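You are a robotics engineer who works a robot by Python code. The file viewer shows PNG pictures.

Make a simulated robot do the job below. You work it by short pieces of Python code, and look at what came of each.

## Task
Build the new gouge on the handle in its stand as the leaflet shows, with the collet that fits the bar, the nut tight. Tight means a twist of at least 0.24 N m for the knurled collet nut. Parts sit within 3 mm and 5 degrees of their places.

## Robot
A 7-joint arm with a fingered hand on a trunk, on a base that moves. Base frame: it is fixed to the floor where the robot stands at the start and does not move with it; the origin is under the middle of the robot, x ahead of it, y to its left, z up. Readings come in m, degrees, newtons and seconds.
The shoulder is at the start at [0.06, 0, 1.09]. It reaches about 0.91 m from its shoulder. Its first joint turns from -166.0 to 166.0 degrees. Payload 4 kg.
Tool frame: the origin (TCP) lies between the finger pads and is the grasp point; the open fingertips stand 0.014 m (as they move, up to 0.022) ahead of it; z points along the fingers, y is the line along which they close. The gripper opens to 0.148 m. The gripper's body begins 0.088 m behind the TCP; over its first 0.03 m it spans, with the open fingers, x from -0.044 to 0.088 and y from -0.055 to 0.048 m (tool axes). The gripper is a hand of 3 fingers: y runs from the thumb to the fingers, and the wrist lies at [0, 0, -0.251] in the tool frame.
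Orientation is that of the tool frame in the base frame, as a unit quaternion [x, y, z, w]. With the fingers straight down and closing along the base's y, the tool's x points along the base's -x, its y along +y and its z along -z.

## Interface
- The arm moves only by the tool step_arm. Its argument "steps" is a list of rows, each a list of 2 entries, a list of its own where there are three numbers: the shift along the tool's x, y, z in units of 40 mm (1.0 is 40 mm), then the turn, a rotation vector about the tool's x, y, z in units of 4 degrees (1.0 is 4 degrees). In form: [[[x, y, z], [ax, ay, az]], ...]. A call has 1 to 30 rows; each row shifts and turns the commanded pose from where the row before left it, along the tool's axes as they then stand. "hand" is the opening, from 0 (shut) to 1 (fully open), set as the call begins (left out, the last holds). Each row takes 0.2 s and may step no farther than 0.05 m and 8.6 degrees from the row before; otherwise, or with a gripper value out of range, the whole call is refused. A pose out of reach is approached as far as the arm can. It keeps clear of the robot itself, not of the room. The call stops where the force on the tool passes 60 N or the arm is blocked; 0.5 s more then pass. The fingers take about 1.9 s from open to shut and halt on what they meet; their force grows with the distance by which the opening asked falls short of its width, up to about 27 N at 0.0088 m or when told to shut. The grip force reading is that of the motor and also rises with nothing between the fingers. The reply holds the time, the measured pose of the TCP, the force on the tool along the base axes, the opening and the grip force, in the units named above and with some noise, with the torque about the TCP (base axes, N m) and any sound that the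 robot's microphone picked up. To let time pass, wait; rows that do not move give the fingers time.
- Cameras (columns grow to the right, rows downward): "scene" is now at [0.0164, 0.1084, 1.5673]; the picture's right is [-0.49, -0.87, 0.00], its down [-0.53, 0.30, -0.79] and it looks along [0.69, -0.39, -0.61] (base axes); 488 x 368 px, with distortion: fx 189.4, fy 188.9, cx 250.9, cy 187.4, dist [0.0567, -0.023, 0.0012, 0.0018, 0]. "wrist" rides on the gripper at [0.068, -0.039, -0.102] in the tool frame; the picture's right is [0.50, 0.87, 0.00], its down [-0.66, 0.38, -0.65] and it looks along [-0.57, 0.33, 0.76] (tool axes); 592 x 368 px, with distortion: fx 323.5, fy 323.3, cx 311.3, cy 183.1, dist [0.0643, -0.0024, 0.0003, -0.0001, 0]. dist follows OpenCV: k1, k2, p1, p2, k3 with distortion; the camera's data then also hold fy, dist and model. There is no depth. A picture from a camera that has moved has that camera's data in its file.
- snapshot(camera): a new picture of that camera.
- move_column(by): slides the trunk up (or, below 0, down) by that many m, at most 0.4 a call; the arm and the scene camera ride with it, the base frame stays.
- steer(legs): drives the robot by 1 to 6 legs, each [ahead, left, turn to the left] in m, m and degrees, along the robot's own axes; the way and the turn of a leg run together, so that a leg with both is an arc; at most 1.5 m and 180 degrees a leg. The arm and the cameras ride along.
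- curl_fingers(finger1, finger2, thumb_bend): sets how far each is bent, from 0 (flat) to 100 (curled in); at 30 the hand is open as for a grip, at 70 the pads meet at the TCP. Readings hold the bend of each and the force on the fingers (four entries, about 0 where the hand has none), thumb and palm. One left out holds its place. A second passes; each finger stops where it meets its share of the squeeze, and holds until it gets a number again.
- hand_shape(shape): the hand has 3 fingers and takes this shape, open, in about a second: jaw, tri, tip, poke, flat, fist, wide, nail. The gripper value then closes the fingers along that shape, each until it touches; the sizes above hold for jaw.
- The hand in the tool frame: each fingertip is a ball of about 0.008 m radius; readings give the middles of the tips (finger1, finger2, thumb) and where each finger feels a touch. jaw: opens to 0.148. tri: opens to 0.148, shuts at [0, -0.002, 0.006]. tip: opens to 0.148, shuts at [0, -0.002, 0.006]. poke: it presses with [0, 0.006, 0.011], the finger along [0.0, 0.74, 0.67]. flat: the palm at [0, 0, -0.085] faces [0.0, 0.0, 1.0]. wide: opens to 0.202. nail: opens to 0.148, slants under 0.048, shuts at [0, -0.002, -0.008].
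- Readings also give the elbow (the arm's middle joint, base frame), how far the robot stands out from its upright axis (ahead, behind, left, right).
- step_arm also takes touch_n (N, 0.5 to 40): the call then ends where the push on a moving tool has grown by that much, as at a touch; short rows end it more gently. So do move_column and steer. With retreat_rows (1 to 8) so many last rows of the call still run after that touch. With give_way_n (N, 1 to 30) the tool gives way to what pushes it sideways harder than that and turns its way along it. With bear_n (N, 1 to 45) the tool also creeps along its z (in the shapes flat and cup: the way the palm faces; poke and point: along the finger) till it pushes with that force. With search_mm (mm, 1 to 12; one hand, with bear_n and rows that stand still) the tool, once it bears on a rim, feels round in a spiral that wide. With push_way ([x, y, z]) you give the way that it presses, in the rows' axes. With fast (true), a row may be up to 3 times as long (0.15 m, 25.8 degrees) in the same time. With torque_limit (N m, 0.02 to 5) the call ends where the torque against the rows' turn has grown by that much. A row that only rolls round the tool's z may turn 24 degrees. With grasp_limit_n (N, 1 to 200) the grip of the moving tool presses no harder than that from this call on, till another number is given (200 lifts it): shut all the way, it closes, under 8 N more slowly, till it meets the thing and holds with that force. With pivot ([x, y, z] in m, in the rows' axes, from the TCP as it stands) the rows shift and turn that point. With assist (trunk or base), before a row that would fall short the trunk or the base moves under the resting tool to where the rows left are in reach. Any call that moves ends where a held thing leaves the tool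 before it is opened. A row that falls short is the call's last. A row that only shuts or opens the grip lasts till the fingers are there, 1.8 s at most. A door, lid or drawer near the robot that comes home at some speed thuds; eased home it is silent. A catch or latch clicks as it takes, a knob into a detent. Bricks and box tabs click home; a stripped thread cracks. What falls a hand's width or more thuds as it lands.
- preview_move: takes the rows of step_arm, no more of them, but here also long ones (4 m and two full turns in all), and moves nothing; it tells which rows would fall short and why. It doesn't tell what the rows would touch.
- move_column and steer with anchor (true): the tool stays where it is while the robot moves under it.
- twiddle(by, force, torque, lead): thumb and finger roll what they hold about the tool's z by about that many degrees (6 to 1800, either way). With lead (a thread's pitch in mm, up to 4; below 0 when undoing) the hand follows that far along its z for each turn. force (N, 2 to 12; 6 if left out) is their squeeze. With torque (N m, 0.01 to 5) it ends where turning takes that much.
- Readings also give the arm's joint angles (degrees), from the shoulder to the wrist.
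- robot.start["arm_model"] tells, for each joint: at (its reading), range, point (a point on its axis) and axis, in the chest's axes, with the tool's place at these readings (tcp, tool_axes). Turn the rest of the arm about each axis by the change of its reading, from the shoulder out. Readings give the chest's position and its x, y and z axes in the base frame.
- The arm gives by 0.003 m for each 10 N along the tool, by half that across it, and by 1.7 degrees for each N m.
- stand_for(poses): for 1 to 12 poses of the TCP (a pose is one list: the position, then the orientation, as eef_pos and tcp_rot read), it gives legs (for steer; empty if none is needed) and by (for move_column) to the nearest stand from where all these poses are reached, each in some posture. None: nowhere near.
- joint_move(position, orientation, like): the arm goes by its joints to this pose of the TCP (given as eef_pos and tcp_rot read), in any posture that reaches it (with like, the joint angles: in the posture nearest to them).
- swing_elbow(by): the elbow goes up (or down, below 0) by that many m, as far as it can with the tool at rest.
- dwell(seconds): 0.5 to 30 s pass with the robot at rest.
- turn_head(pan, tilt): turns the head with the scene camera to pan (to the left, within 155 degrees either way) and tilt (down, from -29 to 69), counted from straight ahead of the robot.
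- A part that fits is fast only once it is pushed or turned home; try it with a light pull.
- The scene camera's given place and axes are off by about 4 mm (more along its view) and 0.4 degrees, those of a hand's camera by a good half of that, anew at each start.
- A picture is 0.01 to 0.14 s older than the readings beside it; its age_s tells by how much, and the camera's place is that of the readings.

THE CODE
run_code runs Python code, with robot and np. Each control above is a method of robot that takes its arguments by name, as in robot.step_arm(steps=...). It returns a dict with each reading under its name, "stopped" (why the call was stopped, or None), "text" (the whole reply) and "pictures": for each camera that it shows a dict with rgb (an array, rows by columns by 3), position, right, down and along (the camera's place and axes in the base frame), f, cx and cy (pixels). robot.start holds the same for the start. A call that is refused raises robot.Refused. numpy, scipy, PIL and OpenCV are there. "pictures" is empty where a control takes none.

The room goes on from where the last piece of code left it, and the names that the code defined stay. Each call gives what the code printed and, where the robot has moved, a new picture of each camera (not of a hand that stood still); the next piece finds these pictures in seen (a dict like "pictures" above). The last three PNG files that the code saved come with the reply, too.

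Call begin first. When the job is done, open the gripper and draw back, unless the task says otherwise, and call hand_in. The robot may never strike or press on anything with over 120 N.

Request:
begin()

```text
The code runs in /workdir/runs/start0.
time_s: 0.0
eef_pos: [0.2057, -0.2601, 1.1856]
tcp_rot: [0.001, 1.0, 0.001, 0.0]
ft_force: [-0.5, 0.1, 0.5]
wrist_torque: [-0.01, 0.04, 0.0]
opening: 0.1476
finger_force: 0.1
shape: jaw
bend: [30.0, 30.0, 30.0]
finger forces: [0.1, 0.0, 0.0, 0.0, 0.0, 0.0]
fingertips: [[0.0711, 0.0415, 0.006], [-0.0704, 0.0409, 0.0063], [0.0003, -0.0816, 0.0072]]
joint angles: [1.0, -17.9, -45.8, 105.8, -12.8, 87.0, -134.7]
elbow: [-0.0198, -0.0243, 1.4191]
trunk travel left (down, up): [-0.525, 0.065]
robot x, y, heading: [-0.0, -0.0012, 0.1]
stands out: [0.288, 0.285, 0.317, 0.35]
chest position: [-0.0, 0.0002, 1.0903]
chest axes: [[1.0, 0.0, 0.0], [0.0, 1.0, 0.0], [0.0, 0.0, 1.0]]
head pan, tilt: [-29.1, 37.7]
at 0 s; pictures: scene, wrist
```

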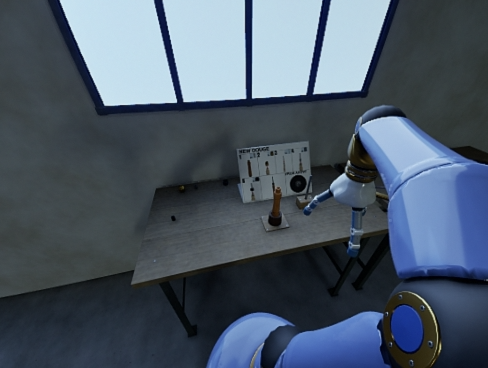

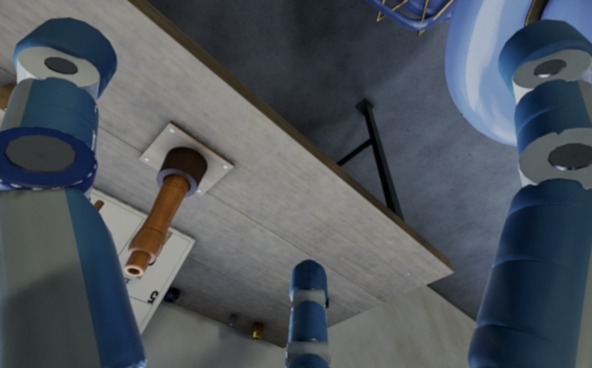

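```python
from PIL import Image
import cv2
print({k:v for k,v in robot.start.items() if k not in('pictures','text')})
for n,p in robot.start['pictures'].items():
    print(n,{k:v for k,v in p.items() if k!='rgb'})
im=Image.fromarray(robot.start['pictures']['scene']['rgb'])
im.crop((200,120,400,260)).resize((1200,840),Image.BICUBIC).save('a.png')
```

```text
{'stopped': None, 'time_s': 0.0, 'eef_pos': [0.2057, -0.2601, 1.1856], 'tcp_rot': [0.001, 1.0, 0.001, 0.0], 'ft_force': [-0.5, 0.1, 0.5], 'wrist_torque': [-0.01, 0.04, 0.0], 'opening': 0.1476, 'finger_force': 0.1, 'shape': 'jaw', 'bend': [30.0, 30.0, 30.0], 'finger forces': [0.1, 0.0, 0.0, 0.0, 0.0, 0.0], 'fingertips': [[0.0711, 0.0415, 0.006], [-0.0704, 0.0409, 0.0063], [0.0003, -0.0816, 0.0072]], 'joint angles': [1.0, -17.9, -45.8, 105.8, -12.8, 87.0, -134.7], 'elbow': [-0.0198, -0.0243, 1.4191], 'trunk travel left (down, up)': [-0.525, 0.065], 'robot x, y, heading': [-0.0, -0.0012, 0.1], 'stands out': [0.288, 0.285, 0.317, 0.35], 'chest position': [-0.0, 0.0002, 1.0903], 'chest axes': [[1.0, 0.0, 0.0], [0.0, 1.0, 0.0], [0.0, 0.0, 1.0]], 'head pan, tilt': [-29.1, 37.7], 'arm_model': {'at': [0.98, -17.95, -45.85, 105.77, -12.79, 87.04, -134.71], 'range': [[-164.0, 164.0], [-84.0, 118.0], [-147.0, 147.0], [2.0, 147.0], [-164.0, 164.0], [-115.0, 115.0], [-172.0, 172.0]], 'point': [[0.06, 0.0, -0.1617], [0.0601, 0.0, 0.0002], [0.0289, 0.0005, 0.0963], [-0.0199, -0.0249, 0.3283], [0.0492, -0.1046, 0.3584], [0.2052, -0.2592, 0.347], [0.2052, -0.2591, 0.277]], 'axis': [[0.0, 0.0, -1.0], [0.0171, 0.9999, 0.0], [-0.3081, 0.0053, 0.9513], [0.6944, 0.6848, 0.2211], [0.7096, -0.7027, -0.0519], [0.7036, 0.7105, 0.0], [-0.0002, 0.0001, -1.0]], 'slides': [False, False, False, False, False, False, False], 'tcp': [0.2052, -0.2591,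 0.0963], 'tool_axes': [[-1.0, 0.0001, 0.0002], [0.0001, 1.0, 0.0001], [-0.0002, 0.0001, -1.0]]}}
scene {'position': array([0.0164, 0.1084, 1.5673]), 'right': array([-0.4869, -0.8735,  0.    ]), 'down': array([-0.5341,  0.2977, -0.7913]), 'along': array([ 0.6912, -0.3853, -0.6115]), 'f': 189.4, 'cx': 250.9, 'cy': 187.4, 'fy': 188.9, 'dist': array([ 0.0567, -0.023 ,  0.0012,  0.0018,  0.    ]), 'model': 'radial', 'age_s': 0.039}
wrist {'position': array([ 0.1364, -0.2996,  1.2871]), 'right': array([-5.006e-01,  8.657e-01, -2.000e-04]), 'down': array([0.6551, 0.3789, 0.6537]), 'along': array([ 0.566 ,  0.3271, -0.7567]), 'f': 323.5, 'cx': 311.3, 'cy': 183.1, 'fy': 323.3, 'dist': array([ 0.0643, -0.0024,  0.0003, -0.0001,  0.    ]), 'model': 'radial', 'age_s': 0.027}
at 0 s; pictures: a.png
```

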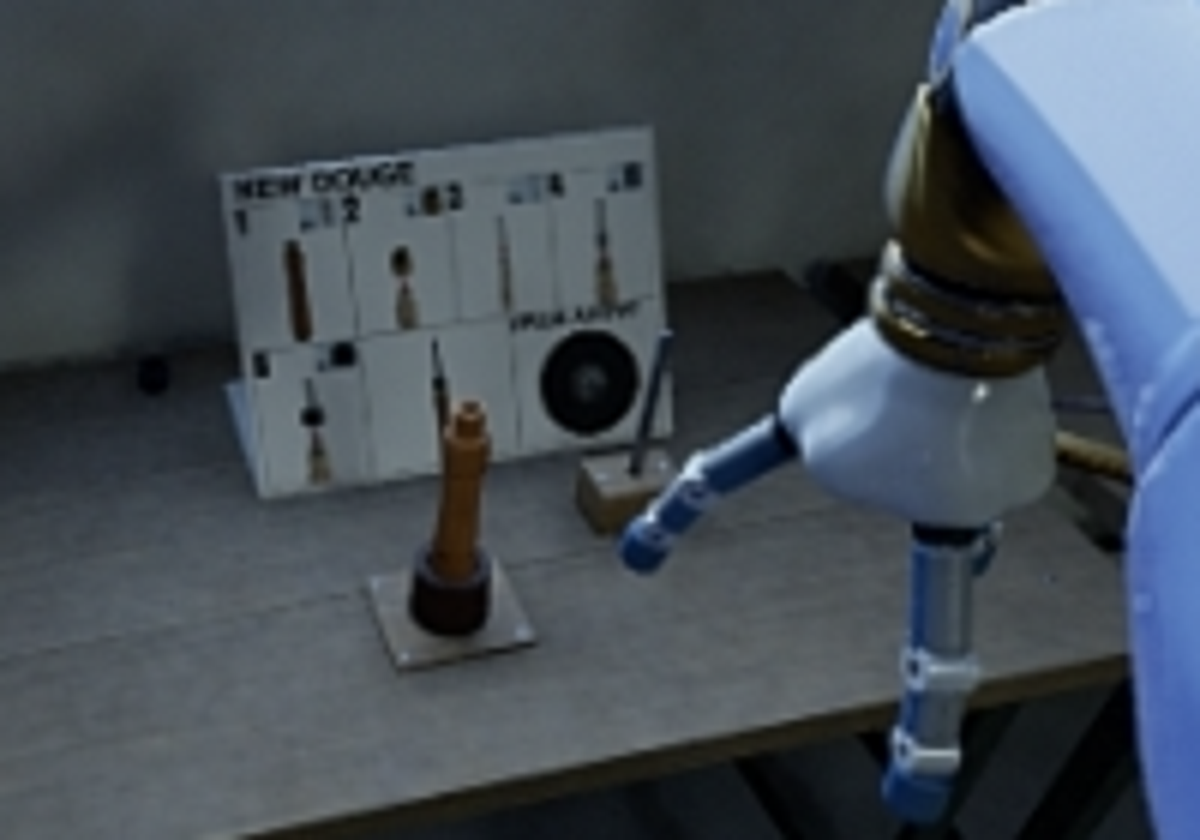

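```python
from scipy.spatial.transform import Rotation as Rot
import copy
np.set_printoptions(precision=4,suppress=True)
def K(p): return np.array([[p['f'],0,p['cx']],[0,p.get('fy',p['f']),p['cy']],[0,0,1.]])
def Rc(p):
    M=np.array([p['right'],p['down'],p['along']],float).T
    U,_,V=np.linalg.svd(M); return U@V
def ray(p,u,v):
    x=cv2.undistortPoints(np.array([[[u,v]]],float),K(p),np.array(p['dist'],float))[0,0]
    d=Rc(p)@np.array([x[0],x[1],1.]); return np.array(p['position'],float),d/np.linalg.norm(d)
def proj(p,P):
    P=np.atleast_2d(np.array(P,float)); q=(P-np.array(p['position']))@Rc(p)
    uv,_=cv2.projectPoints(q,np.zeros(3),np.zeros(3),K(p),np.array(p['dist'],float)); 
    uv=uv[:,0]; return uv[0] if len(uv)==1 else uv
def onz(p,u,v,z):
    o,d=ray(p,u,v); return o+d*(z-o[2])/d[2]
def tri(obs):
    A=np.zeros((3,3));b=np.zeros(3);rs=[]
    for p,u,v in obs:
        o,d=ray(p,u,v);M=np.eye(3)-np.outer(d,d);A+=M;b+=M@o;rs.append((o,M))
    X=np.linalg.solve(A,b); return X,np.array([np.linalg.norm(M@(X-o)) for o,M in rs])
def crop(p,box,s,name,gamma=1.0):
    a=p['rgb'] if isinstance(p,dict) else p
    if gamma!=1: a=(255*(a/255.)**gamma).astype(np.uint8)
    im=Image.fromarray(a).crop(box); im.resize((int(im.width*s),int(im.height*s)),Image.BICUBIC).save(name)
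S0=robot.start['pictures']['scene'];W0=robot.start['pictures']['wrist']
print('handle top',tri([(S0,278,187.5),(W0,133,271)]))
print('table corner',tri([(S0,132,284),(W0,453,270)]))
print('plate corner',tri([(S0,266.5,231),(W0,234,165)]))
print('plate corner',tri([(S0,289,226),(W0,171,122)]))
```

```text
handle top (array([ 0.5322, -0.3149,  1.0589]), array([0.0004, 0.0004]))
table corner (array([0.5468, 0.3275, 0.8297]), array([0.0004, 0.0004]))
plate corner (array([ 0.4962, -0.2442,  0.8472]), array([0., 0.]))
plate corner (array([ 0.468 , -0.357 ,  0.8465]), array([0.0013, 0.0013]))
at 0 s; pictures: none, as the robot has not moved
```

```python
last=robot.start
def upd(r):
    global last
    last=r; return r
def pose(r=None):
    r=r or last
    return np.array(r['eef_pos'],float),Rot.from_quat(r['tcp_rot']).as_matrix()
def rows_to(p0,R0,p1,R1,ds=0.04,da=8.0,n=None):
    rv=Rot.from_matrix(R0.T@R1).as_rotvec(); 
    n=n or max(1,int(np.ceil(max(np.linalg.norm(p1-p0)/ds,np.degrees(np.linalg.norm(rv))/da))))
    rows=[];R=R0.copy();dR=Rot.from_rotvec(rv/n).as_matrix()
    for i in range(n):
        rows.append([list(map(float,R.T@(p1-p0)/n/0.04)),list(map(float,np.degrees(rv/n)/4))]);R=R@dR
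    return rows
ZR=[[0,0,0],[0,0,0]]
def brief(r):
    p,R=pose(r)
    print('t',r['time_s'],'pos',p,'z',R[:,2].round(3),'y',R[:,1].round(3),'F',r['ft_force'],'T',r['wrist_torque'],'open',r['opening'],'ff',r['finger_force'],r.get('finger forces'),'stop',r['stopped'])
def goto(p1,R1=None,ds=0.04,da=8.0,quiet=False,pad=0,**kw):
    p0,R0=pose(); R1=R0 if R1 is None else R1
    rows=rows_to(p0,R0,np.array(p1,float),R1,ds,da)+[ZR]*pad
    while rows:
        r=upd(robot.step_arm(steps=rows[:30],**kw)); rows=rows[30:]
        if r['stopped']: break
    if not quiet: brief(r)
    return r
def prev(p1,R1=None):
    p0,R0=pose(); R1=R0 if R1 is None else R1
    rows=rows_to(p0,R0,np.array(p1,float),R1)
    r=robot.preview_move(steps=rows[:30]); print(r['text'])
def Rz(a): return Rot.from_euler('z',a,degrees=True).as_matrix()
def Rx(a): return Rot.from_euler('x',a,degrees=True).as_matrix()
def Ry(a): return Rot.from_euler('y',a,degrees=True).as_matrix()
RD=np.array([[-1,0,0],[0,1,0],[0,0,-1.]])
p0,R0=pose()
CAMP=R0.T@(np.array(W0['position'])-p0); CAMR=R0.T@Rc(W0)
print(CAMP,CAMR)
for nm,uv in dict(leafBL=(243,203),leafBR=(312,195),block=(302,208),k1=(173,219),k2=(182,191),k3=(196,188),k4=(226,184),edge1=(240,260),edge2=(386,229),back1=(157,188),back2=(330,165)).items():
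    print(nm,onz(S0,*uv,0.835))
r=upd(robot.turn_head(pan=-40,tilt=40)); print(r['text'])
```

```text
[ 0.0692 -0.0394 -0.1016] [[ 0.5023 -0.6543 -0.5653]
 [ 0.8647  0.3815  0.3267]
 [ 0.0019 -0.653   0.7574]]
leafBL [ 0.7386 -0.2425  0.835 ]
leafBR [ 0.6018 -0.6354  0.835 ]
block [ 0.5445 -0.5084  0.835 ]
k1 [0.8068 0.1285 0.835 ]
k2 [1.0188 0.0341 0.835 ]
k3 [ 1.0068 -0.049   0.835 ]
k4 [ 0.9542 -0.2298  0.835 ]
edge1 [ 0.4301 -0.0695  0.835 ]
edge2 [ 0.2406 -0.7618  0.835 ]
back1 [1.1245 0.1615 0.835 ]
back2 [ 0.7974 -0.9945  0.835 ]
time_s: 1.1
eef_pos: [0.2057, -0.2601, 1.1856]
tcp_rot: [0.001, 1.0, 0.001, 0.0]
ft_force: [0.0, -0.4, -0.5]
wrist_torque: [0.0, 0.03, 0.01]
opening: 0.1476
finger_force: 0.0
shape: jaw
bend: [30.0, 30.0, 30.0]
finger forces: [0.0, 0.1, 0.0, 0.0, 0.1, 0.1]
fingertips: [[0.0711, 0.0415, 0.006], [-0.0704, 0.0409, 0.0063], [0.0003, -0.0816, 0.0072]]
joint angles: [1.0, -17.9, -45.8, 105.8, -12.8, 87.0, -134.7]
elbow: [-0.0198, -0.0243, 1.4191]
trunk travel left (down, up): [-0.525, 0.065]
robot x, y, heading: [-0.0, -0.0012, 0.1]
stands out: [0.288, 0.285, 0.335, 0.35]
chest position: [-0.0, 0.0002, 1.0903]
chest axes: [[1.0, 0.0, 0.0], [0.0, 1.0, 0.0], [0.0, 0.0, 1.0]]
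head pan, tilt: [-40.0, 39.9]
at 1 s; pictures: scene, wrist
```

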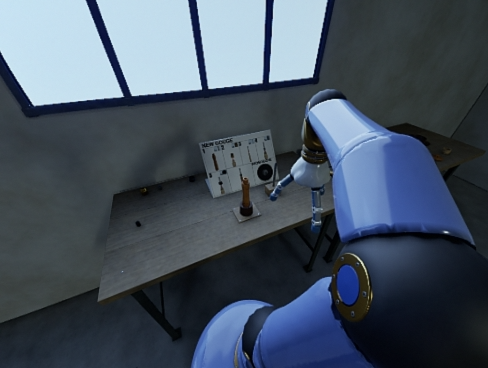

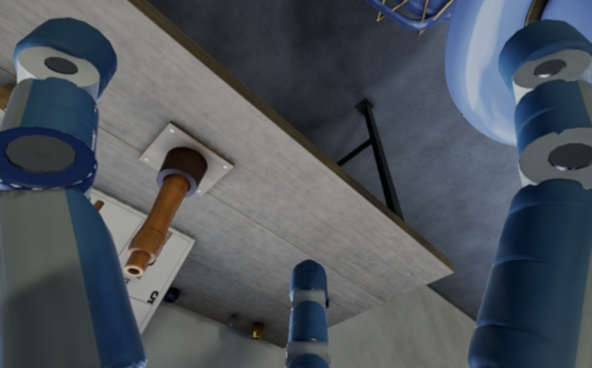

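```python
def lookpose(c,t,roll=0):
    c=np.array(c,float);a=np.array(t,float)-c;a/=np.linalg.norm(a)
    r=-np.cross(a,[0,0,1.]);r/=np.linalg.norm(r);d=np.cross(a,r)
    C=np.array([r,d,a]).T@Rz(roll); R=C@CAMR.T
    return c-R@CAMP,R
p,R=lookpose((0.40,-0.40,1.28),(0.70,-0.47,0.97))
print(p,R); prev(p,R)
```

```text
[ 0.4843 -0.4202  1.1843] [[-0.7259  0.6843  0.0693]
 [ 0.6852  0.7282 -0.0142]
 [-0.0602  0.0372 -0.9975]]
would fall short: row 9 (row 9: joint 6 at its end (1 is at the shoulder); short by 0.014 m and 2.0 degrees; the last pose is in reach with the trunk moved by 0.05 m; with assist the robot looks for a place from which the rows are in reach)
fingertips at the last pose, as now bent (base frame): [[0.461, -0.34, 1.177], [0.564, -0.437, 1.185], [0.429, -0.479, 1.177]]
at 1 s; pictures: scene, wrist
```

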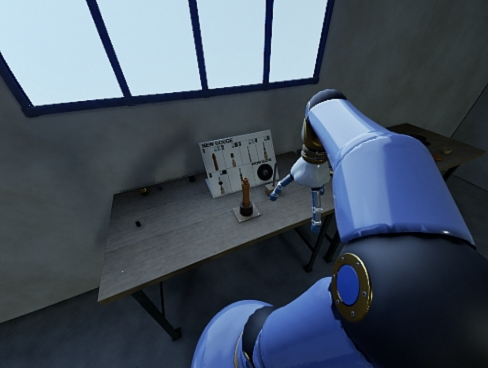

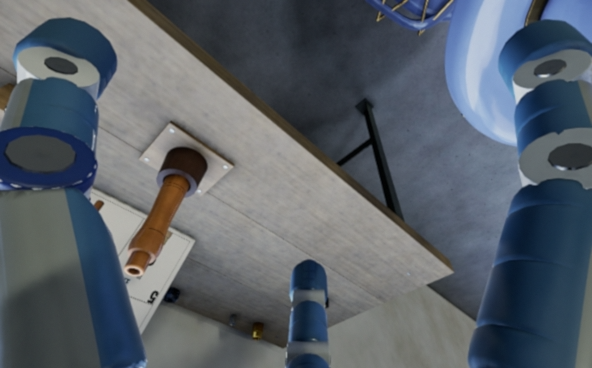

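```python
r=upd(robot.move_column(by=0.06));brief(r)
p,R=lookpose((0.40,-0.38,1.27),(0.70,-0.46,1.0))
prev(p,R)
r=goto(p,R)
print(r['joint angles'])
def show(p,name='a.png',s=2,box=None,rot=True,gamma=1.0):
    a=p['rgb']
    if gamma!=1: a=(255*(a/255.)**gamma).astype(np.uint8)
    im=Image.fromarray(a)
    if box: im=im.crop(box)
    im=im.resize((int(im.width*s),int(im.height*s)),Image.BICUBIC)
    if rot: im=im.rotate(180)
    im.save(name)
W1=robot.snapshot(camera='wrist')['pictures']['wrist']
show(W1)
```

```text
t 2.4 pos [ 0.2059 -0.2585  1.2452] z [ 0.     0.002 -1.   ] y [0.002 1.    0.002] F [-1.0, 0.2, 0.4] T [0.03, -0.01, -0.04] open 0.1476 ff 0.1 [0.0, 0.0, 0.1, 0.1, 0.1, 0.0] stop None
every row is in reach
fingertips at the last pose, as now bent (base frame): [[0.469, -0.326, 1.171], [0.569, -0.426, 1.188], [0.433, -0.463, 1.17]]
t 4.7 pos [ 0.4888 -0.4054  1.1813] z [ 0.136 -0.032 -0.99 ] y [0.7   0.711 0.073] F [-0.1, 0.7, 0.9] T [-0.01, -0.01, -0.02] open 0.1476 ff 0.1 [0.1, 0.0, 0.0, 0.0, 0.0, 0.1] stop None
[23.9, 44.7, -49.4, 51.6, 38.4, 89.3, -105.6]
at 5 s; pictures: scene, wrist, a.png
```

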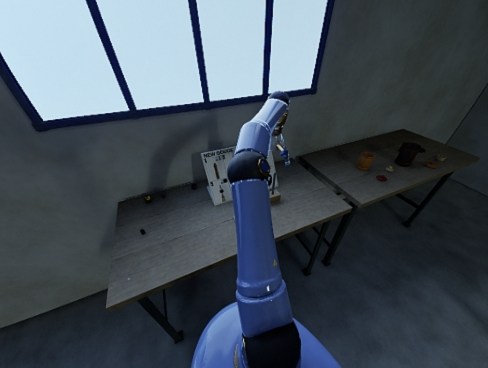

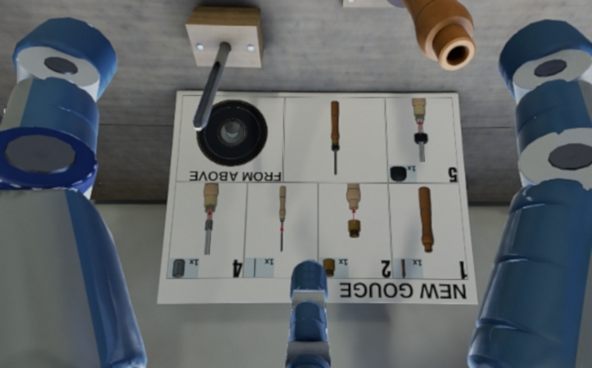

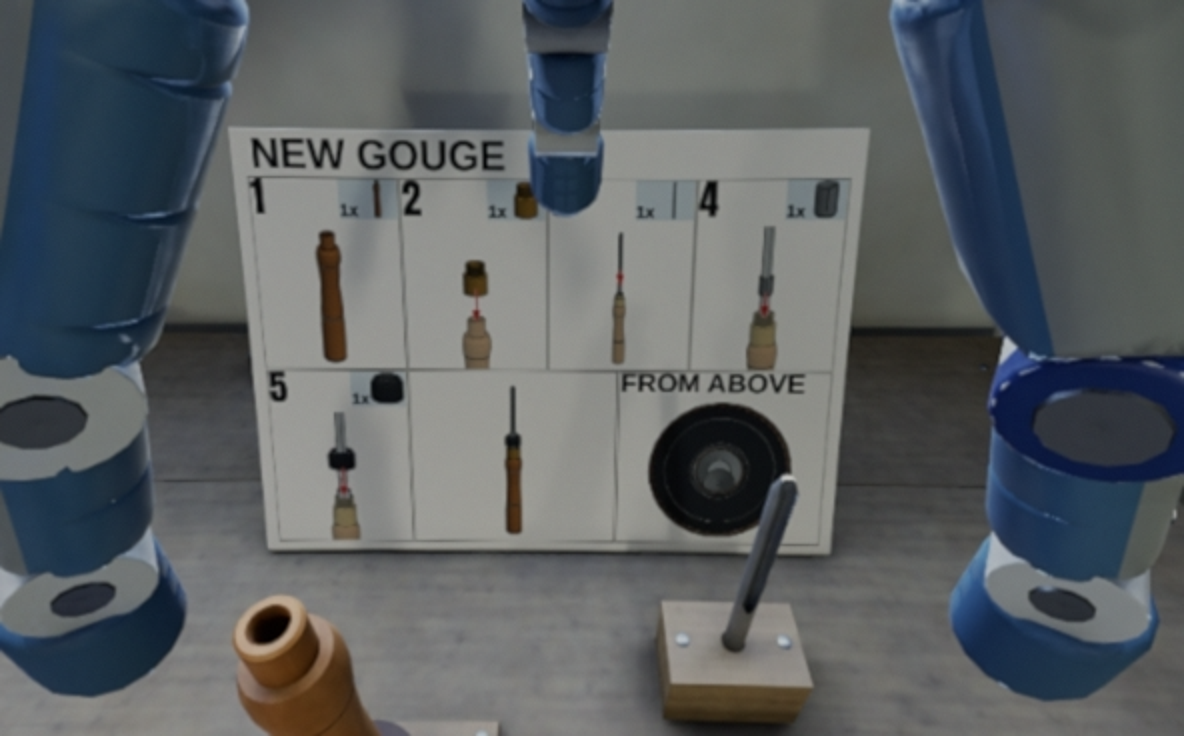

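```python
print('bar top',tri([(S0,311.3,175.5),(W1,198.5,128)]))
print('bar base',tri([(S0,306,199),(W1,225,46)]))
print('handle top',tri([(S0,278,187.5),(W0,133,271),(W1,457,54)]))
print('leaf TL',tri([(S0,237,149),(W1,477,304)]))
print('leaf TR',tri([(S0,309,141),(W1,157,303)]))
print('leaf BL',tri([(S0,243,203),(W1,457,92)]))
print('leaf BR',tri([(S0,312,195),(W1,177,90)]))
```

```text
bar top (array([ 0.5496, -0.5241,  1.0448]), array([0.0024, 0.0024]))
bar base (array([ 0.5523, -0.5286,  0.8878]), array([0.0027, 0.0027]))
handle top (array([ 0.5305, -0.314 ,  1.0601]), array([0.0007, 0.0008, 0.0005]))
leaf TL (array([ 0.8684, -0.2808,  1.1071]), array([0.0003, 0.0003]))
leaf TR (array([ 0.7411, -0.6685,  1.115 ]), array([0.0023, 0.0023]))
leaf BL (array([ 0.7292, -0.2384,  0.8432]), array([0.0009, 0.0009]))
leaf BR (array([ 0.6386, -0.676 ,  0.7931]), array([0.0039, 0.0039]))
at 5 s; pictures: none, as the robot has not moved
```

```python
def snap(c='wrist'):
    return robot.snapshot(camera=c)['pictures'][c]
def snapavg(n=4,c='wrist'):
    ps=[snap(c) for i in range(n)]
    p=dict(ps[-1]); p['rgb']=np.mean([q['rgb'].astype(float) for q in ps],0).round().astype(np.uint8)
    for k in('position','right','down','along'): p[k]=np.mean([q[k] for q in ps],0)
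    return p
p,R=lookpose((0.60,-0.33,1.20),(0.80,-0.39,1.03))
print(p);prev(p,R)
```

```text
[ 0.692  -0.3581  1.1139]
would fall short: row 4, 5, 6 (row 4: the arm is stretched; short by 0.034 m and 0.0 degrees; no clear posture reaches the last pose from here; it does with the base 0.2 m ahead and 0.0 to the left; it does with the tool turned by [-1.0, -30.0, 1.0] degrees about the base axes; with assist the robot looks for a place from which the rows are in reach)
fingertips at the last pose, as now bent (base frame): [[0.676, -0.279, 1.102], [0.771, -0.383, 1.124], [0.635, -0.415, 1.102]]
at 5 s; pictures: scene, wrist
```

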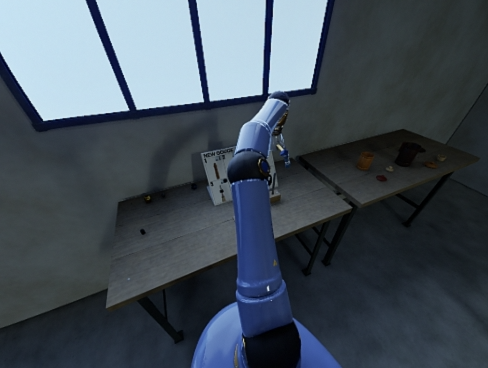

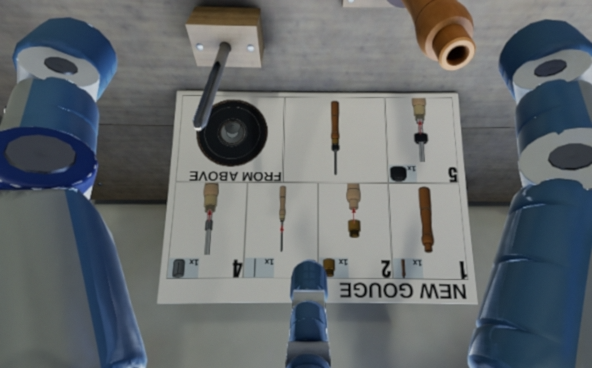

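```python
p,R=lookpose((0.545,-0.37,1.18),(0.78,-0.44,1.03))
print(p);prev(p,R)
```

```text
[ 0.6473 -0.401   1.1076]
would fall short: row 5 (row 5: the arm is stretched; short by 0.013 m and 1.0 degrees; no clear posture reaches the last pose from here; it does with the base 0.1 m ahead and 0.0 to the left; it does with the tool turned by [-1.0, -15.0, 1.0] degrees about the base axes; with assist the robot looks for a place from which the rows are in reach)
fingertips at the last pose, as now bent (base frame): [[0.633, -0.323, 1.091], [0.725, -0.425, 1.129], [0.592, -0.458, 1.091]]
at 5 s; pictures: scene, wrist
```

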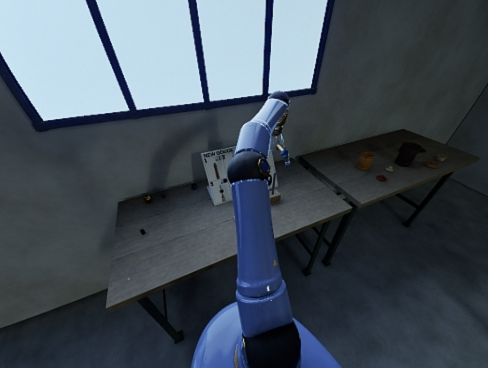

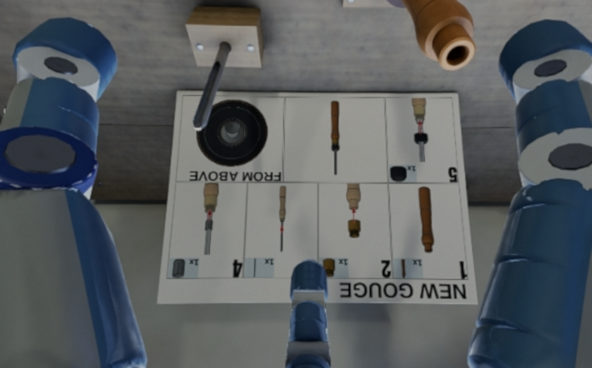

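```python
p,R=lookpose((0.535,-0.37,1.16),(0.78,-0.44,1.05))
print(p);prev(p,R)
r=goto(p,R)
W2=snapavg(4); show(W2,s=2.5)
```

```text
[ 0.6464 -0.4023  1.1034]
every row is in reach
fingertips at the last pose, as now bent (base frame): [[0.634, -0.325, 1.081], [0.721, -0.424, 1.136], [0.595, -0.461, 1.081]]
t 6.1 pos [ 0.6473 -0.4012  1.1055] z [ 0.414 -0.123 -0.902] y [0.678 0.702 0.216] F [0.3, -1.1, -0.4] T [0.01, -0.03, 0.0] open 0.1476 ff 0.1 [0.0, 0.0, 0.1, 0.0, 0.0, 0.0] stop None
at 6 s; pictures: scene, wrist, a.png
```

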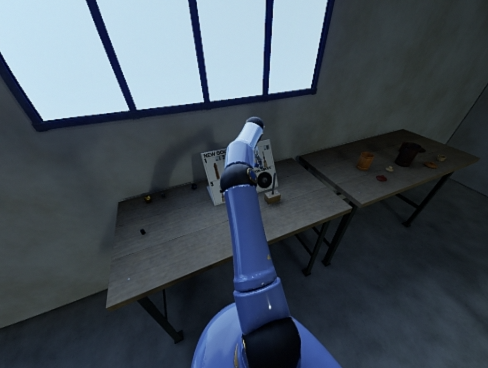

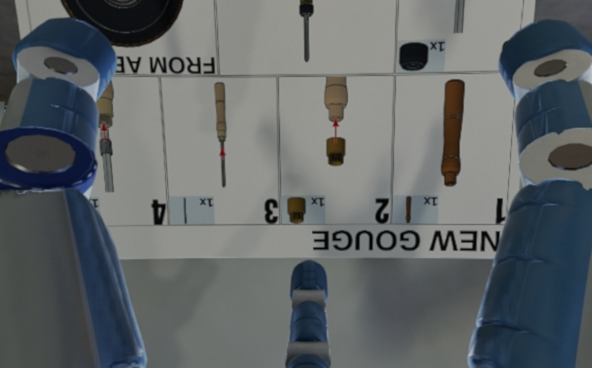

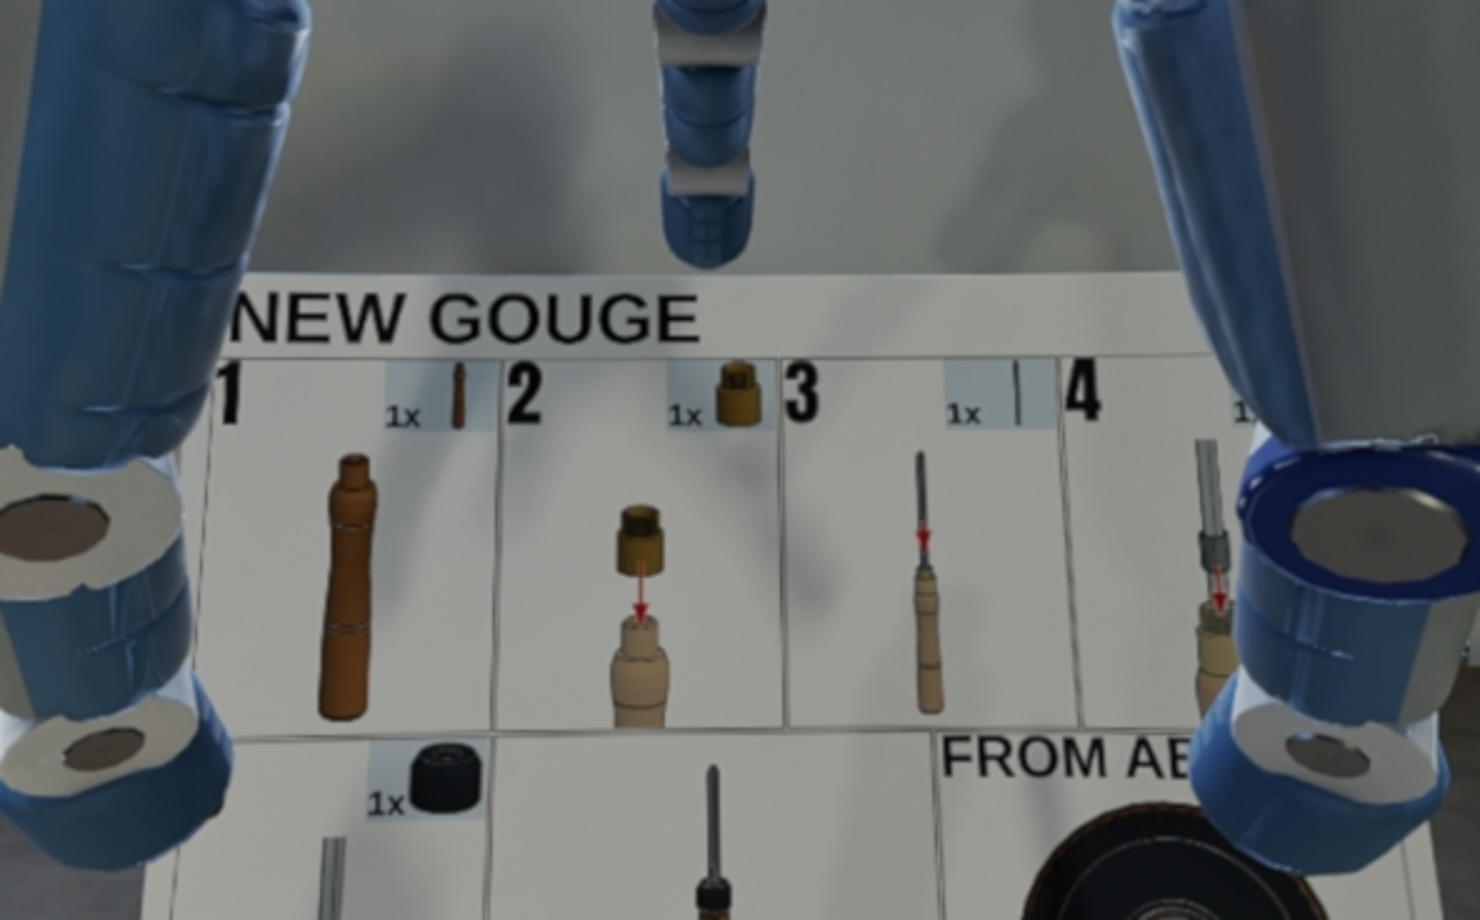

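```python
p,R=lookpose((0.53,-0.47,1.21),(0.73,-0.55,1.01))
print(p);prev(p,R)
```

```text
[ 0.6138 -0.504   1.1179]
would fall short: row 1, 2, 3 (row 1: the arm is stretched; short by 0.009 m and 2.0 degrees; no clear posture reaches the last pose from here; it does with the base 0.141 m ahead and -0.141 to the left; with assist the robot looks for a place from which the rows are in reach)
fingertips at the last pose, as now bent (base frame): [[0.603, -0.425, 1.106], [0.69, -0.536, 1.121], [0.551, -0.557, 1.106]]
at 6 s; pictures: scene, wrist
```

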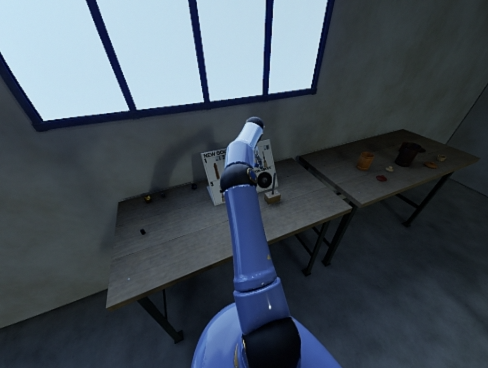

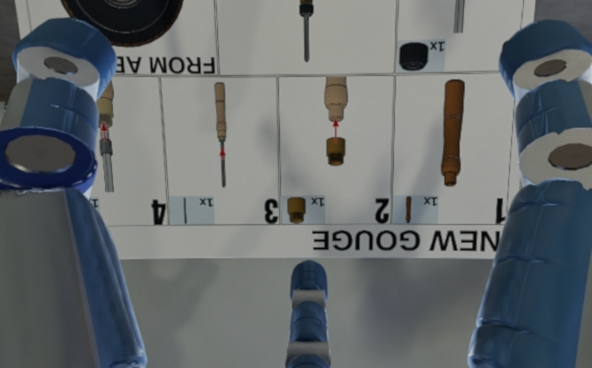

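```python
r=goto([0.5,-0.38,1.22],Rz(-45)@RD)
r=goto([0.2,-0.35,1.22],Rz(-45)@RD)
print(r['stands out'],r['joint angles'])
r=upd(robot.turn_head(pan=-5,tilt=45))
S1=snapavg(4,'scene'); show(S1,'a.png',s=2.5,rot=False,gamma=0.6)
r=upd(robot.turn_head(pan=0,tilt=69))
S2=snapavg(4,'scene'); show(S2,'b.png',s=2,rot=False,gamma=0.6)
```

```text
t 7.6 pos [ 0.4994 -0.3813  1.2176] z [ 0.011 -0.    -1.   ] y [0.706 0.708 0.008] F [-1.0, 0.6, -0.6] T [0.01, -0.02, 0.01] open 0.1476 ff 0.1 [0.1, 0.0, 0.0, 0.0, 0.0, 0.0] stop None
t 9.7 pos [ 0.1997 -0.3518  1.2214] z [ 0.006 -0.002 -1.   ] y [0.703 0.711 0.002] F [-0.2, 0.4, 0.6] T [0.02, 0.03, 0.0] open 0.1476 ff 0.1 [0.1, 0.0, 0.0, 0.2, 0.0, 0.0] stop None
[0.29, 0.285, 0.334, 0.422] [4.9, 6.3, -68.8, 96.2, 6.2, 81.3, -119.8]
at 12 s; pictures: scene, wrist, a.png, b.png
```

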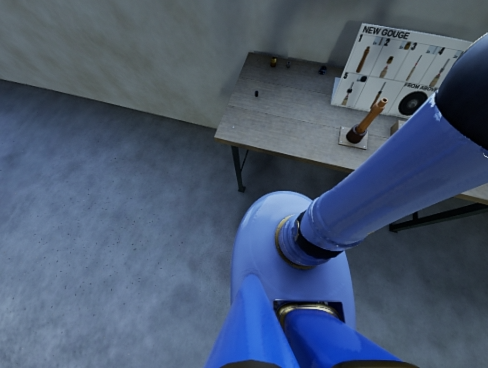

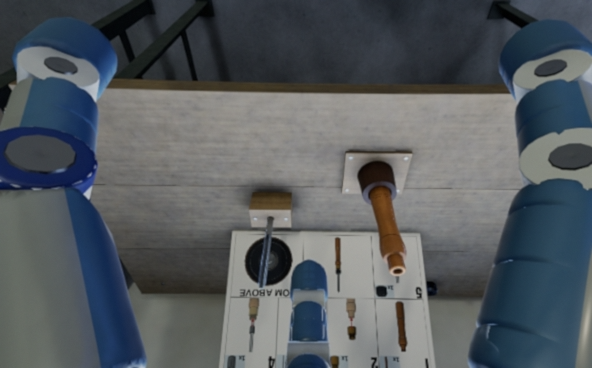

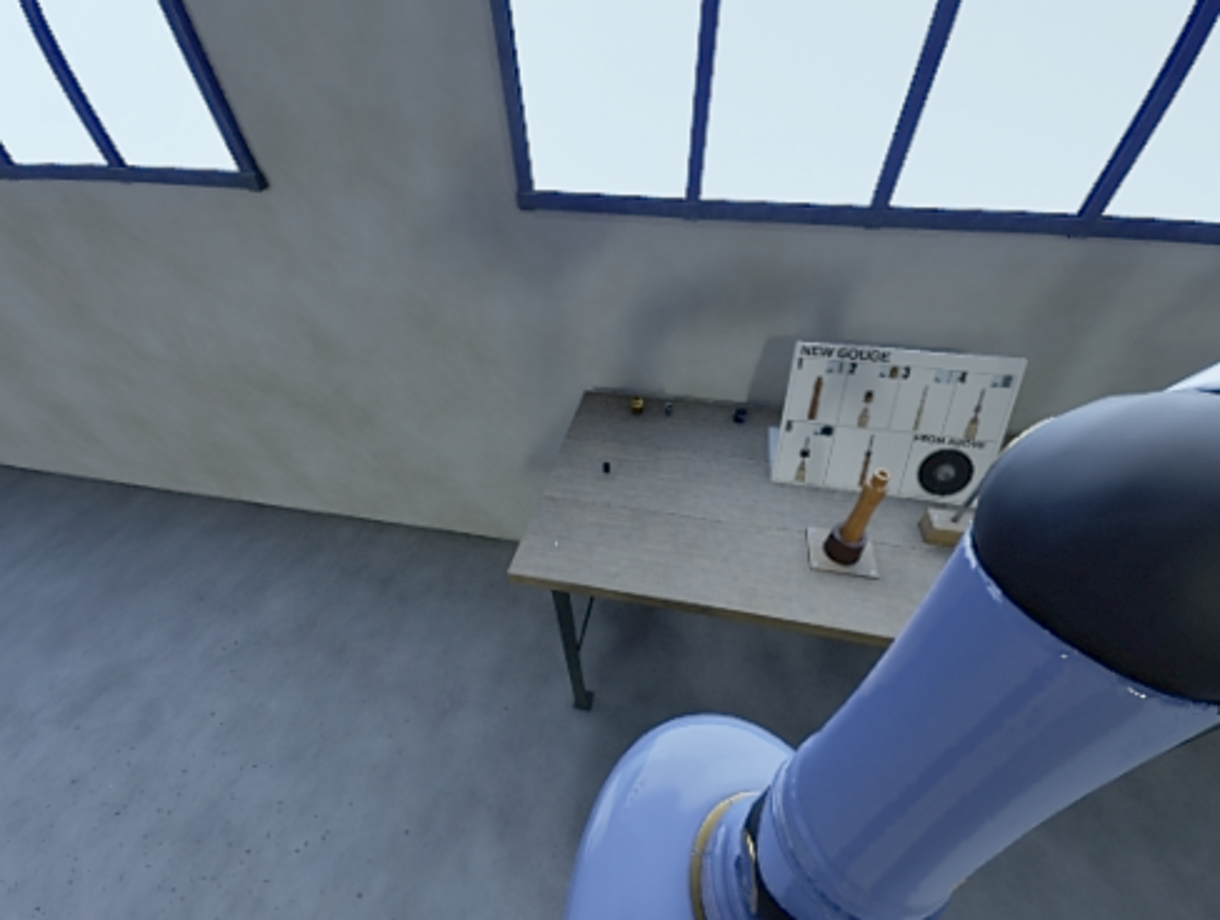

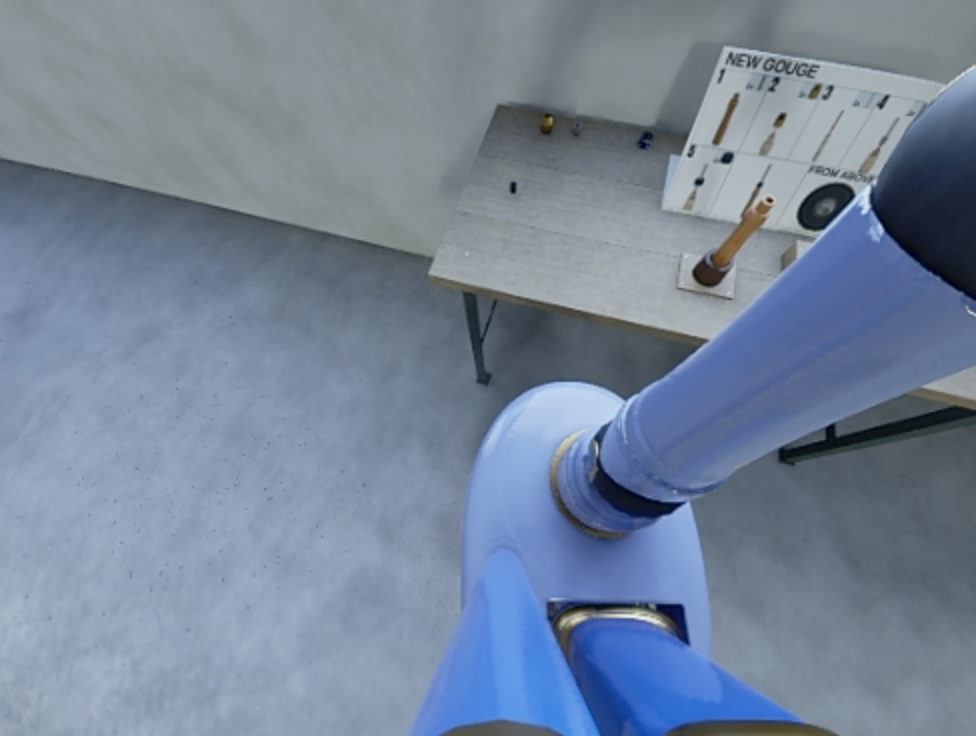

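```python
for z in(0.9,0.95,1.0): print('deck tip',onz(S2,290,190,z))
print('leg foot',onz(S2,242,191,0),onz(S2,394,231,0))
print('wall floor',onz(S2,0,79,0),onz(S2,214,128,0))
for nm,uv in dict(FL=(214.5,137.5),BL=(249.5,52.5),k1=(256.5,96),k2=(273,66.5),k3=(288,68),k4=(322,74),fr=(348,172)).items(): print(nm,onz(S2,*uv,0.84))
qd=lambda R:list(map(float,Rot.from_matrix(R).as_quat()))
for P in([0.95,-0.23,0.86],[1.02,0.03,0.86],[0.81,0.13,0.86],[0.53,-0.315,1.25]):
    r=robot.stand_for(poses=[P+qd(Rz(-45)@RD)]); print(P,r['text'])
```

```text
deck tip [ 0.254  -0.0001  0.9   ]
deck tip [0.2353 0.0109 0.95  ]
deck tip [0.2165 0.0219 1.    ]
leg foot [0.5812 0.2305 0.    ] [ 0.2397 -0.9987  0.    ]
wall floor [1.9511 3.0202 0.    ] [ 1.2674  0.5276 -0.    ]
FL [0.5407 0.3223 0.84  ]
BL [1.1181 0.1601 0.84  ]
k1 [0.7955 0.1226 0.84  ]
k2 [1.0062 0.03   0.84  ]
k3 [ 0.9937 -0.0516  0.84  ]
k4 [ 0.9455 -0.2306  0.84  ]
fr [ 0.3599 -0.2672  0.84  ]
[0.95, -0.23, 0.86] legs: [[0.375, -0.15, 0.0]]
by: 0.0
[1.02, 0.03, 0.86] legs: [[0.45, -0.075, 0.0]]
by: 0.0
[0.81, 0.13, 0.86] legs: [[0.225, 0.075, 0.0]]
by: 0.0
[0.53, -0.315, 1.25] legs: [[0.15, -0.075, 0.0]]
by: 0.0
at 12 s; pictures: scene, wrist
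```

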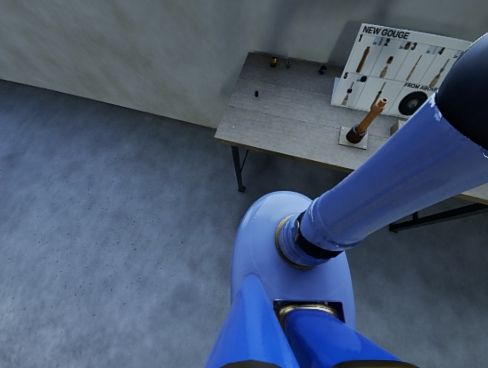

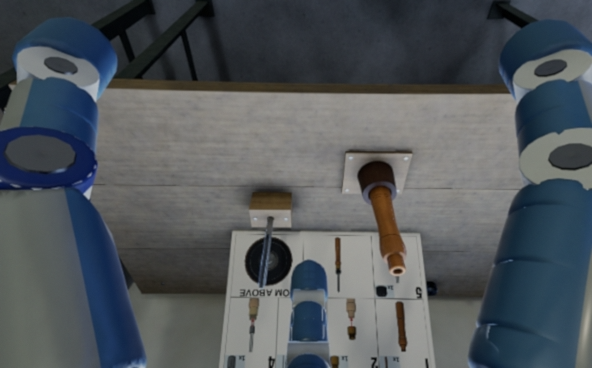

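```python
p,R=lookpose((0.05,-0.55,1.15),(0.05,0.0,0.65))
print(p,R);prev(p,R)
```

```text
[ 0.0505 -0.4586  1.0588] [[-0.5023 -0.8647 -0.0019]
 [-0.8584  0.4984  0.1212]
 [-0.1039  0.0625 -0.9926]]
would fall short: row 13, 14 (row 13: joint 6, 7 at its end (1 is at the shoulder); short by 0.012 m and 5.0 degrees; another posture of the arm reaches the last pose; with assist the robot looks for a place from which the rows are in reach)
fingertips at the last pose, as now bent (base frame): [[-0.022, -0.498, 1.049], [0.05, -0.376, 1.063], [0.12, -0.499, 1.048]]
at 12 s; pictures: scene, wrist
```

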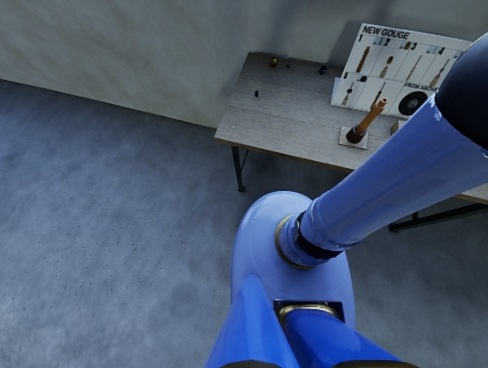

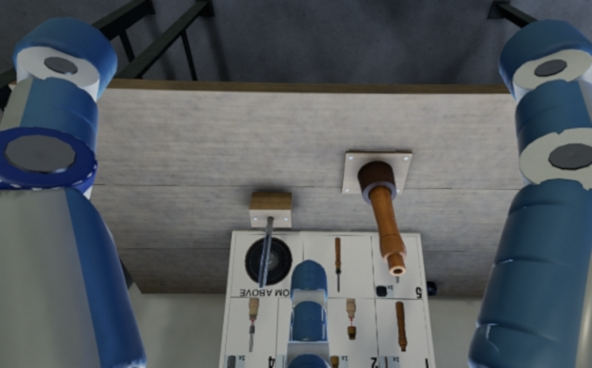

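```python
r=goto([0.08,-0.48,1.15],Rz(-170)@RD)
print(r['joint angles'])
p,R=lookpose((0.06,-0.58,1.17),(0.05,0.0,0.75))
prev(p,R)
r=goto(p,R);print(r['joint angles'])
B1=snapavg(3);show(B1,gamma=0.7)
```

```text
t 16.1 pos [ 0.0793 -0.4802  1.1488] z [-0.006  0.001 -1.   ] y [ 0.173 -0.985 -0.003] F [-1.0, 0.6, 0.4] T [0.04, -0.02, 0.0] open 0.1476 ff 0.0 [0.0, 0.0, 0.0, 0.0, 0.0, 0.0] stop None
[41.4, 44.2, -79.4, 83.1, 42.9, 87.6, -39.0]
every row is in reach
fingertips at the last pose, as now bent (base frame): [[-0.012, -0.519, 1.076], [0.058, -0.398, 1.104], [0.13, -0.516, 1.075]]
t 20.0 pos [ 0.0584 -0.4791  1.0895] z [-0.01   0.226 -0.974] y [-0.87   0.478  0.12 ] F [0.1, -0.3, 0.1] T [0.01, 0.0, 0.02] open 0.1476 ff 0.0 [0.0, 0.0, 0.0, 0.0, 0.0, 0.0] stop None
[50.7, 61.3, -83.8, 75.5, 52.6, 101.9, 83.4]
at 20 s; pictures: scene, wrist, a.png
```

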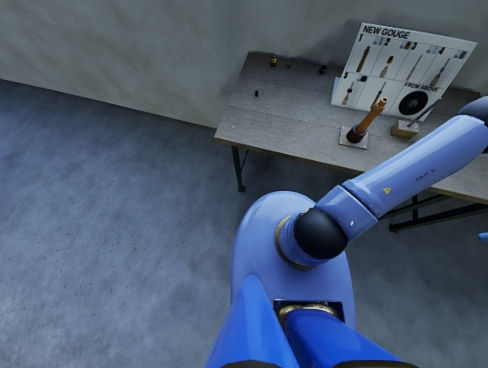

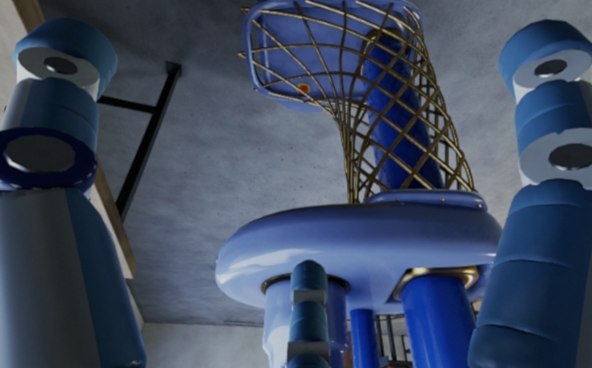

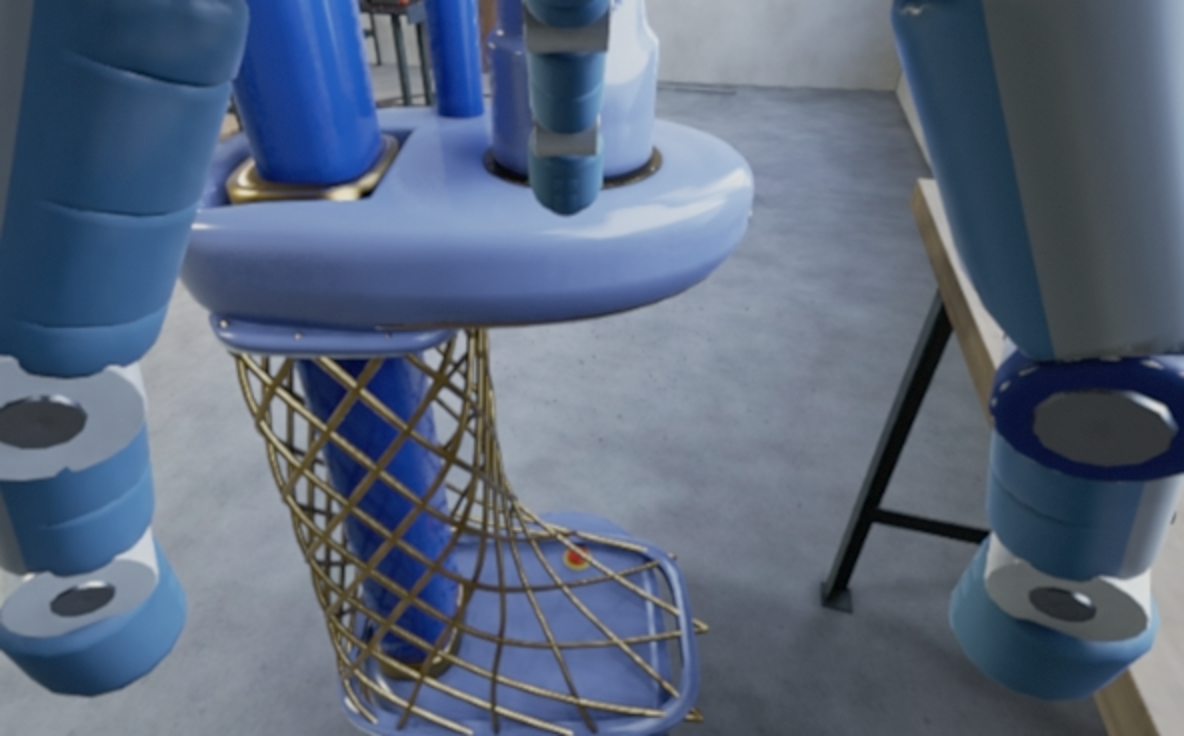

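```python
def ony(p,u,v,y):
    o,d=ray(p,u,v); return o+d*(y-o[1])/d[1]
print('tip',ony(B1,216,272,0),tri([(B1,216,272),(S2,290,190)]))
for y in(-0.05,-0.1,-0.13): print('under',ony(B1,330,205,y),ony(B1,250,221,y))
print('arm foot',ony(B1,262,287,0),ony(B1,349,287,0))
print('lattice',ony(B1,350,200,0),ony(B1,340,115,0))
r=goto([0.08,-0.48,1.15],Rz(-170)@RD)
r=goto([0.15,-0.38,1.22],Rz(-60)@RD);print(r['joint angles'])
```

```text
tip [0.2241 0.     0.9487] (array([0.2318, 0.011 , 0.946 ]), array([0.0047, 0.0047]))
under [ 0.0142 -0.05    0.8368] [ 0.1641 -0.05    0.8716]
under [ 0.0185 -0.1     0.8684] [ 0.1542 -0.1     0.8998]
under [ 0.0211 -0.13    0.8873] [ 0.1483 -0.13    0.9168]
arm foot [0.1385 0.     0.9769] [-0.0165  0.      0.9777]
lattice [-0.0333  0.      0.7927] [-0.0279  0.      0.5278]
t 23.8 pos [ 0.0812 -0.4791  1.1511] z [-0.     0.002 -1.   ] y [ 0.173 -0.985 -0.002] F [0.0, 0.8, 0.0] T [0.02, -0.01, 0.01] open 0.1476 ff 0.1 [0.0, 0.1, 0.0, 0.0, 0.0, 0.0] stop None
t 27.1 pos [ 0.1474 -0.3802  1.2205] z [ 0.002 -0.004 -1.   ] y [0.864 0.504 0.   ] F [0.0, 0.0, -0.5] T [0.01, -0.01, 0.0] open 0.1476 ff 0.1 [0.1, 0.0, 0.1, 0.1, 0.1, 0.0] stop None
[33.0, 6.8, -48.4, 93.8, 5.3, 81.4, -112.2]
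at 27 s; pictures: scene, wrist
```

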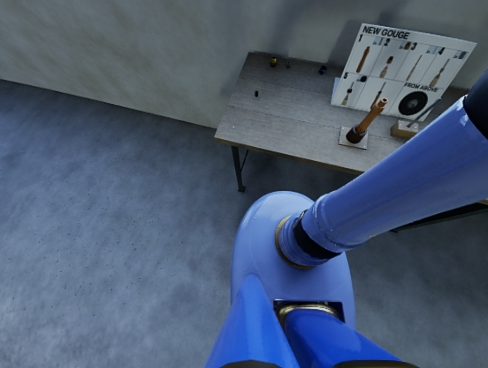

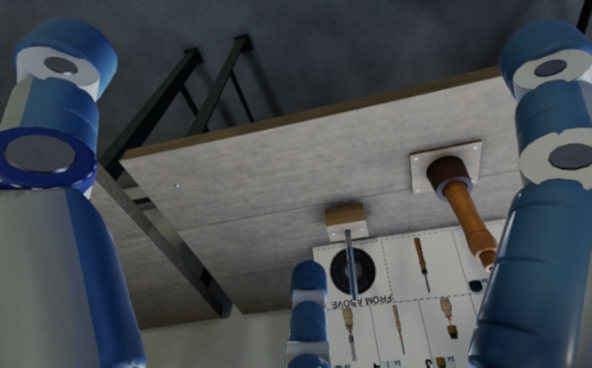

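```python
print(last['chest position'],last['trunk travel left (down, up)'],last['robot x, y, heading'])
TC=np.array([0.541,0.322]);TN=np.array([0.962,-0.272]);TE=np.array([-0.272,-0.962])
def ab(P): d=np.array(P[:2])-TC; return np.array([d@TN,d@TE])
def xy(a,b): return TC+a*TN+b*TE
def drive(a,b,head=-15.8,**kw):
    x,y,h=last['robot x, y, heading']; t=xy(a,b)-[x,y]; h0=np.radians(h)
    ah=t[0]*np.cos(h0)+t[1]*np.sin(h0); lf=-t[0]*np.sin(h0)+t[1]*np.cos(h0)
    legs=[[float(ah),float(lf),0.0]]
    r=upd(robot.steer(legs=legs,**kw)); print(r['robot x, y, heading'],ab(r['robot x, y, heading']),r['stopped']); return r
r=upd(robot.steer(legs=[[0,0,-15.9]]));print(r['robot x, y, heading'])
r=drive(-0.27,0.45)
brief(r);print(r['stands out'])
```

```text
[-0.0001, 0.0007, 1.1498] [-0.585, 0.005] [-0.0, -0.0012, 0.1]
[-0.0029, -0.0015, -16.1]
[0.1639, -0.0327, -15.9] [-0.2663  0.4438] None
t 30.1 pos [ 0.1974 -0.4413  1.2204] z [ 0.003 -0.002 -1.   ] y [0.969 0.246 0.002] F [-0.7, 0.0, 0.4] T [0.0, -0.04, 0.01] open 0.1476 ff 0.1 [0.0, 0.1, 0.0, 0.0, 0.0, 0.0] stop None
[0.261, 0.341, 0.329, 0.434]
at 30 s; pictures: scene, wrist
```

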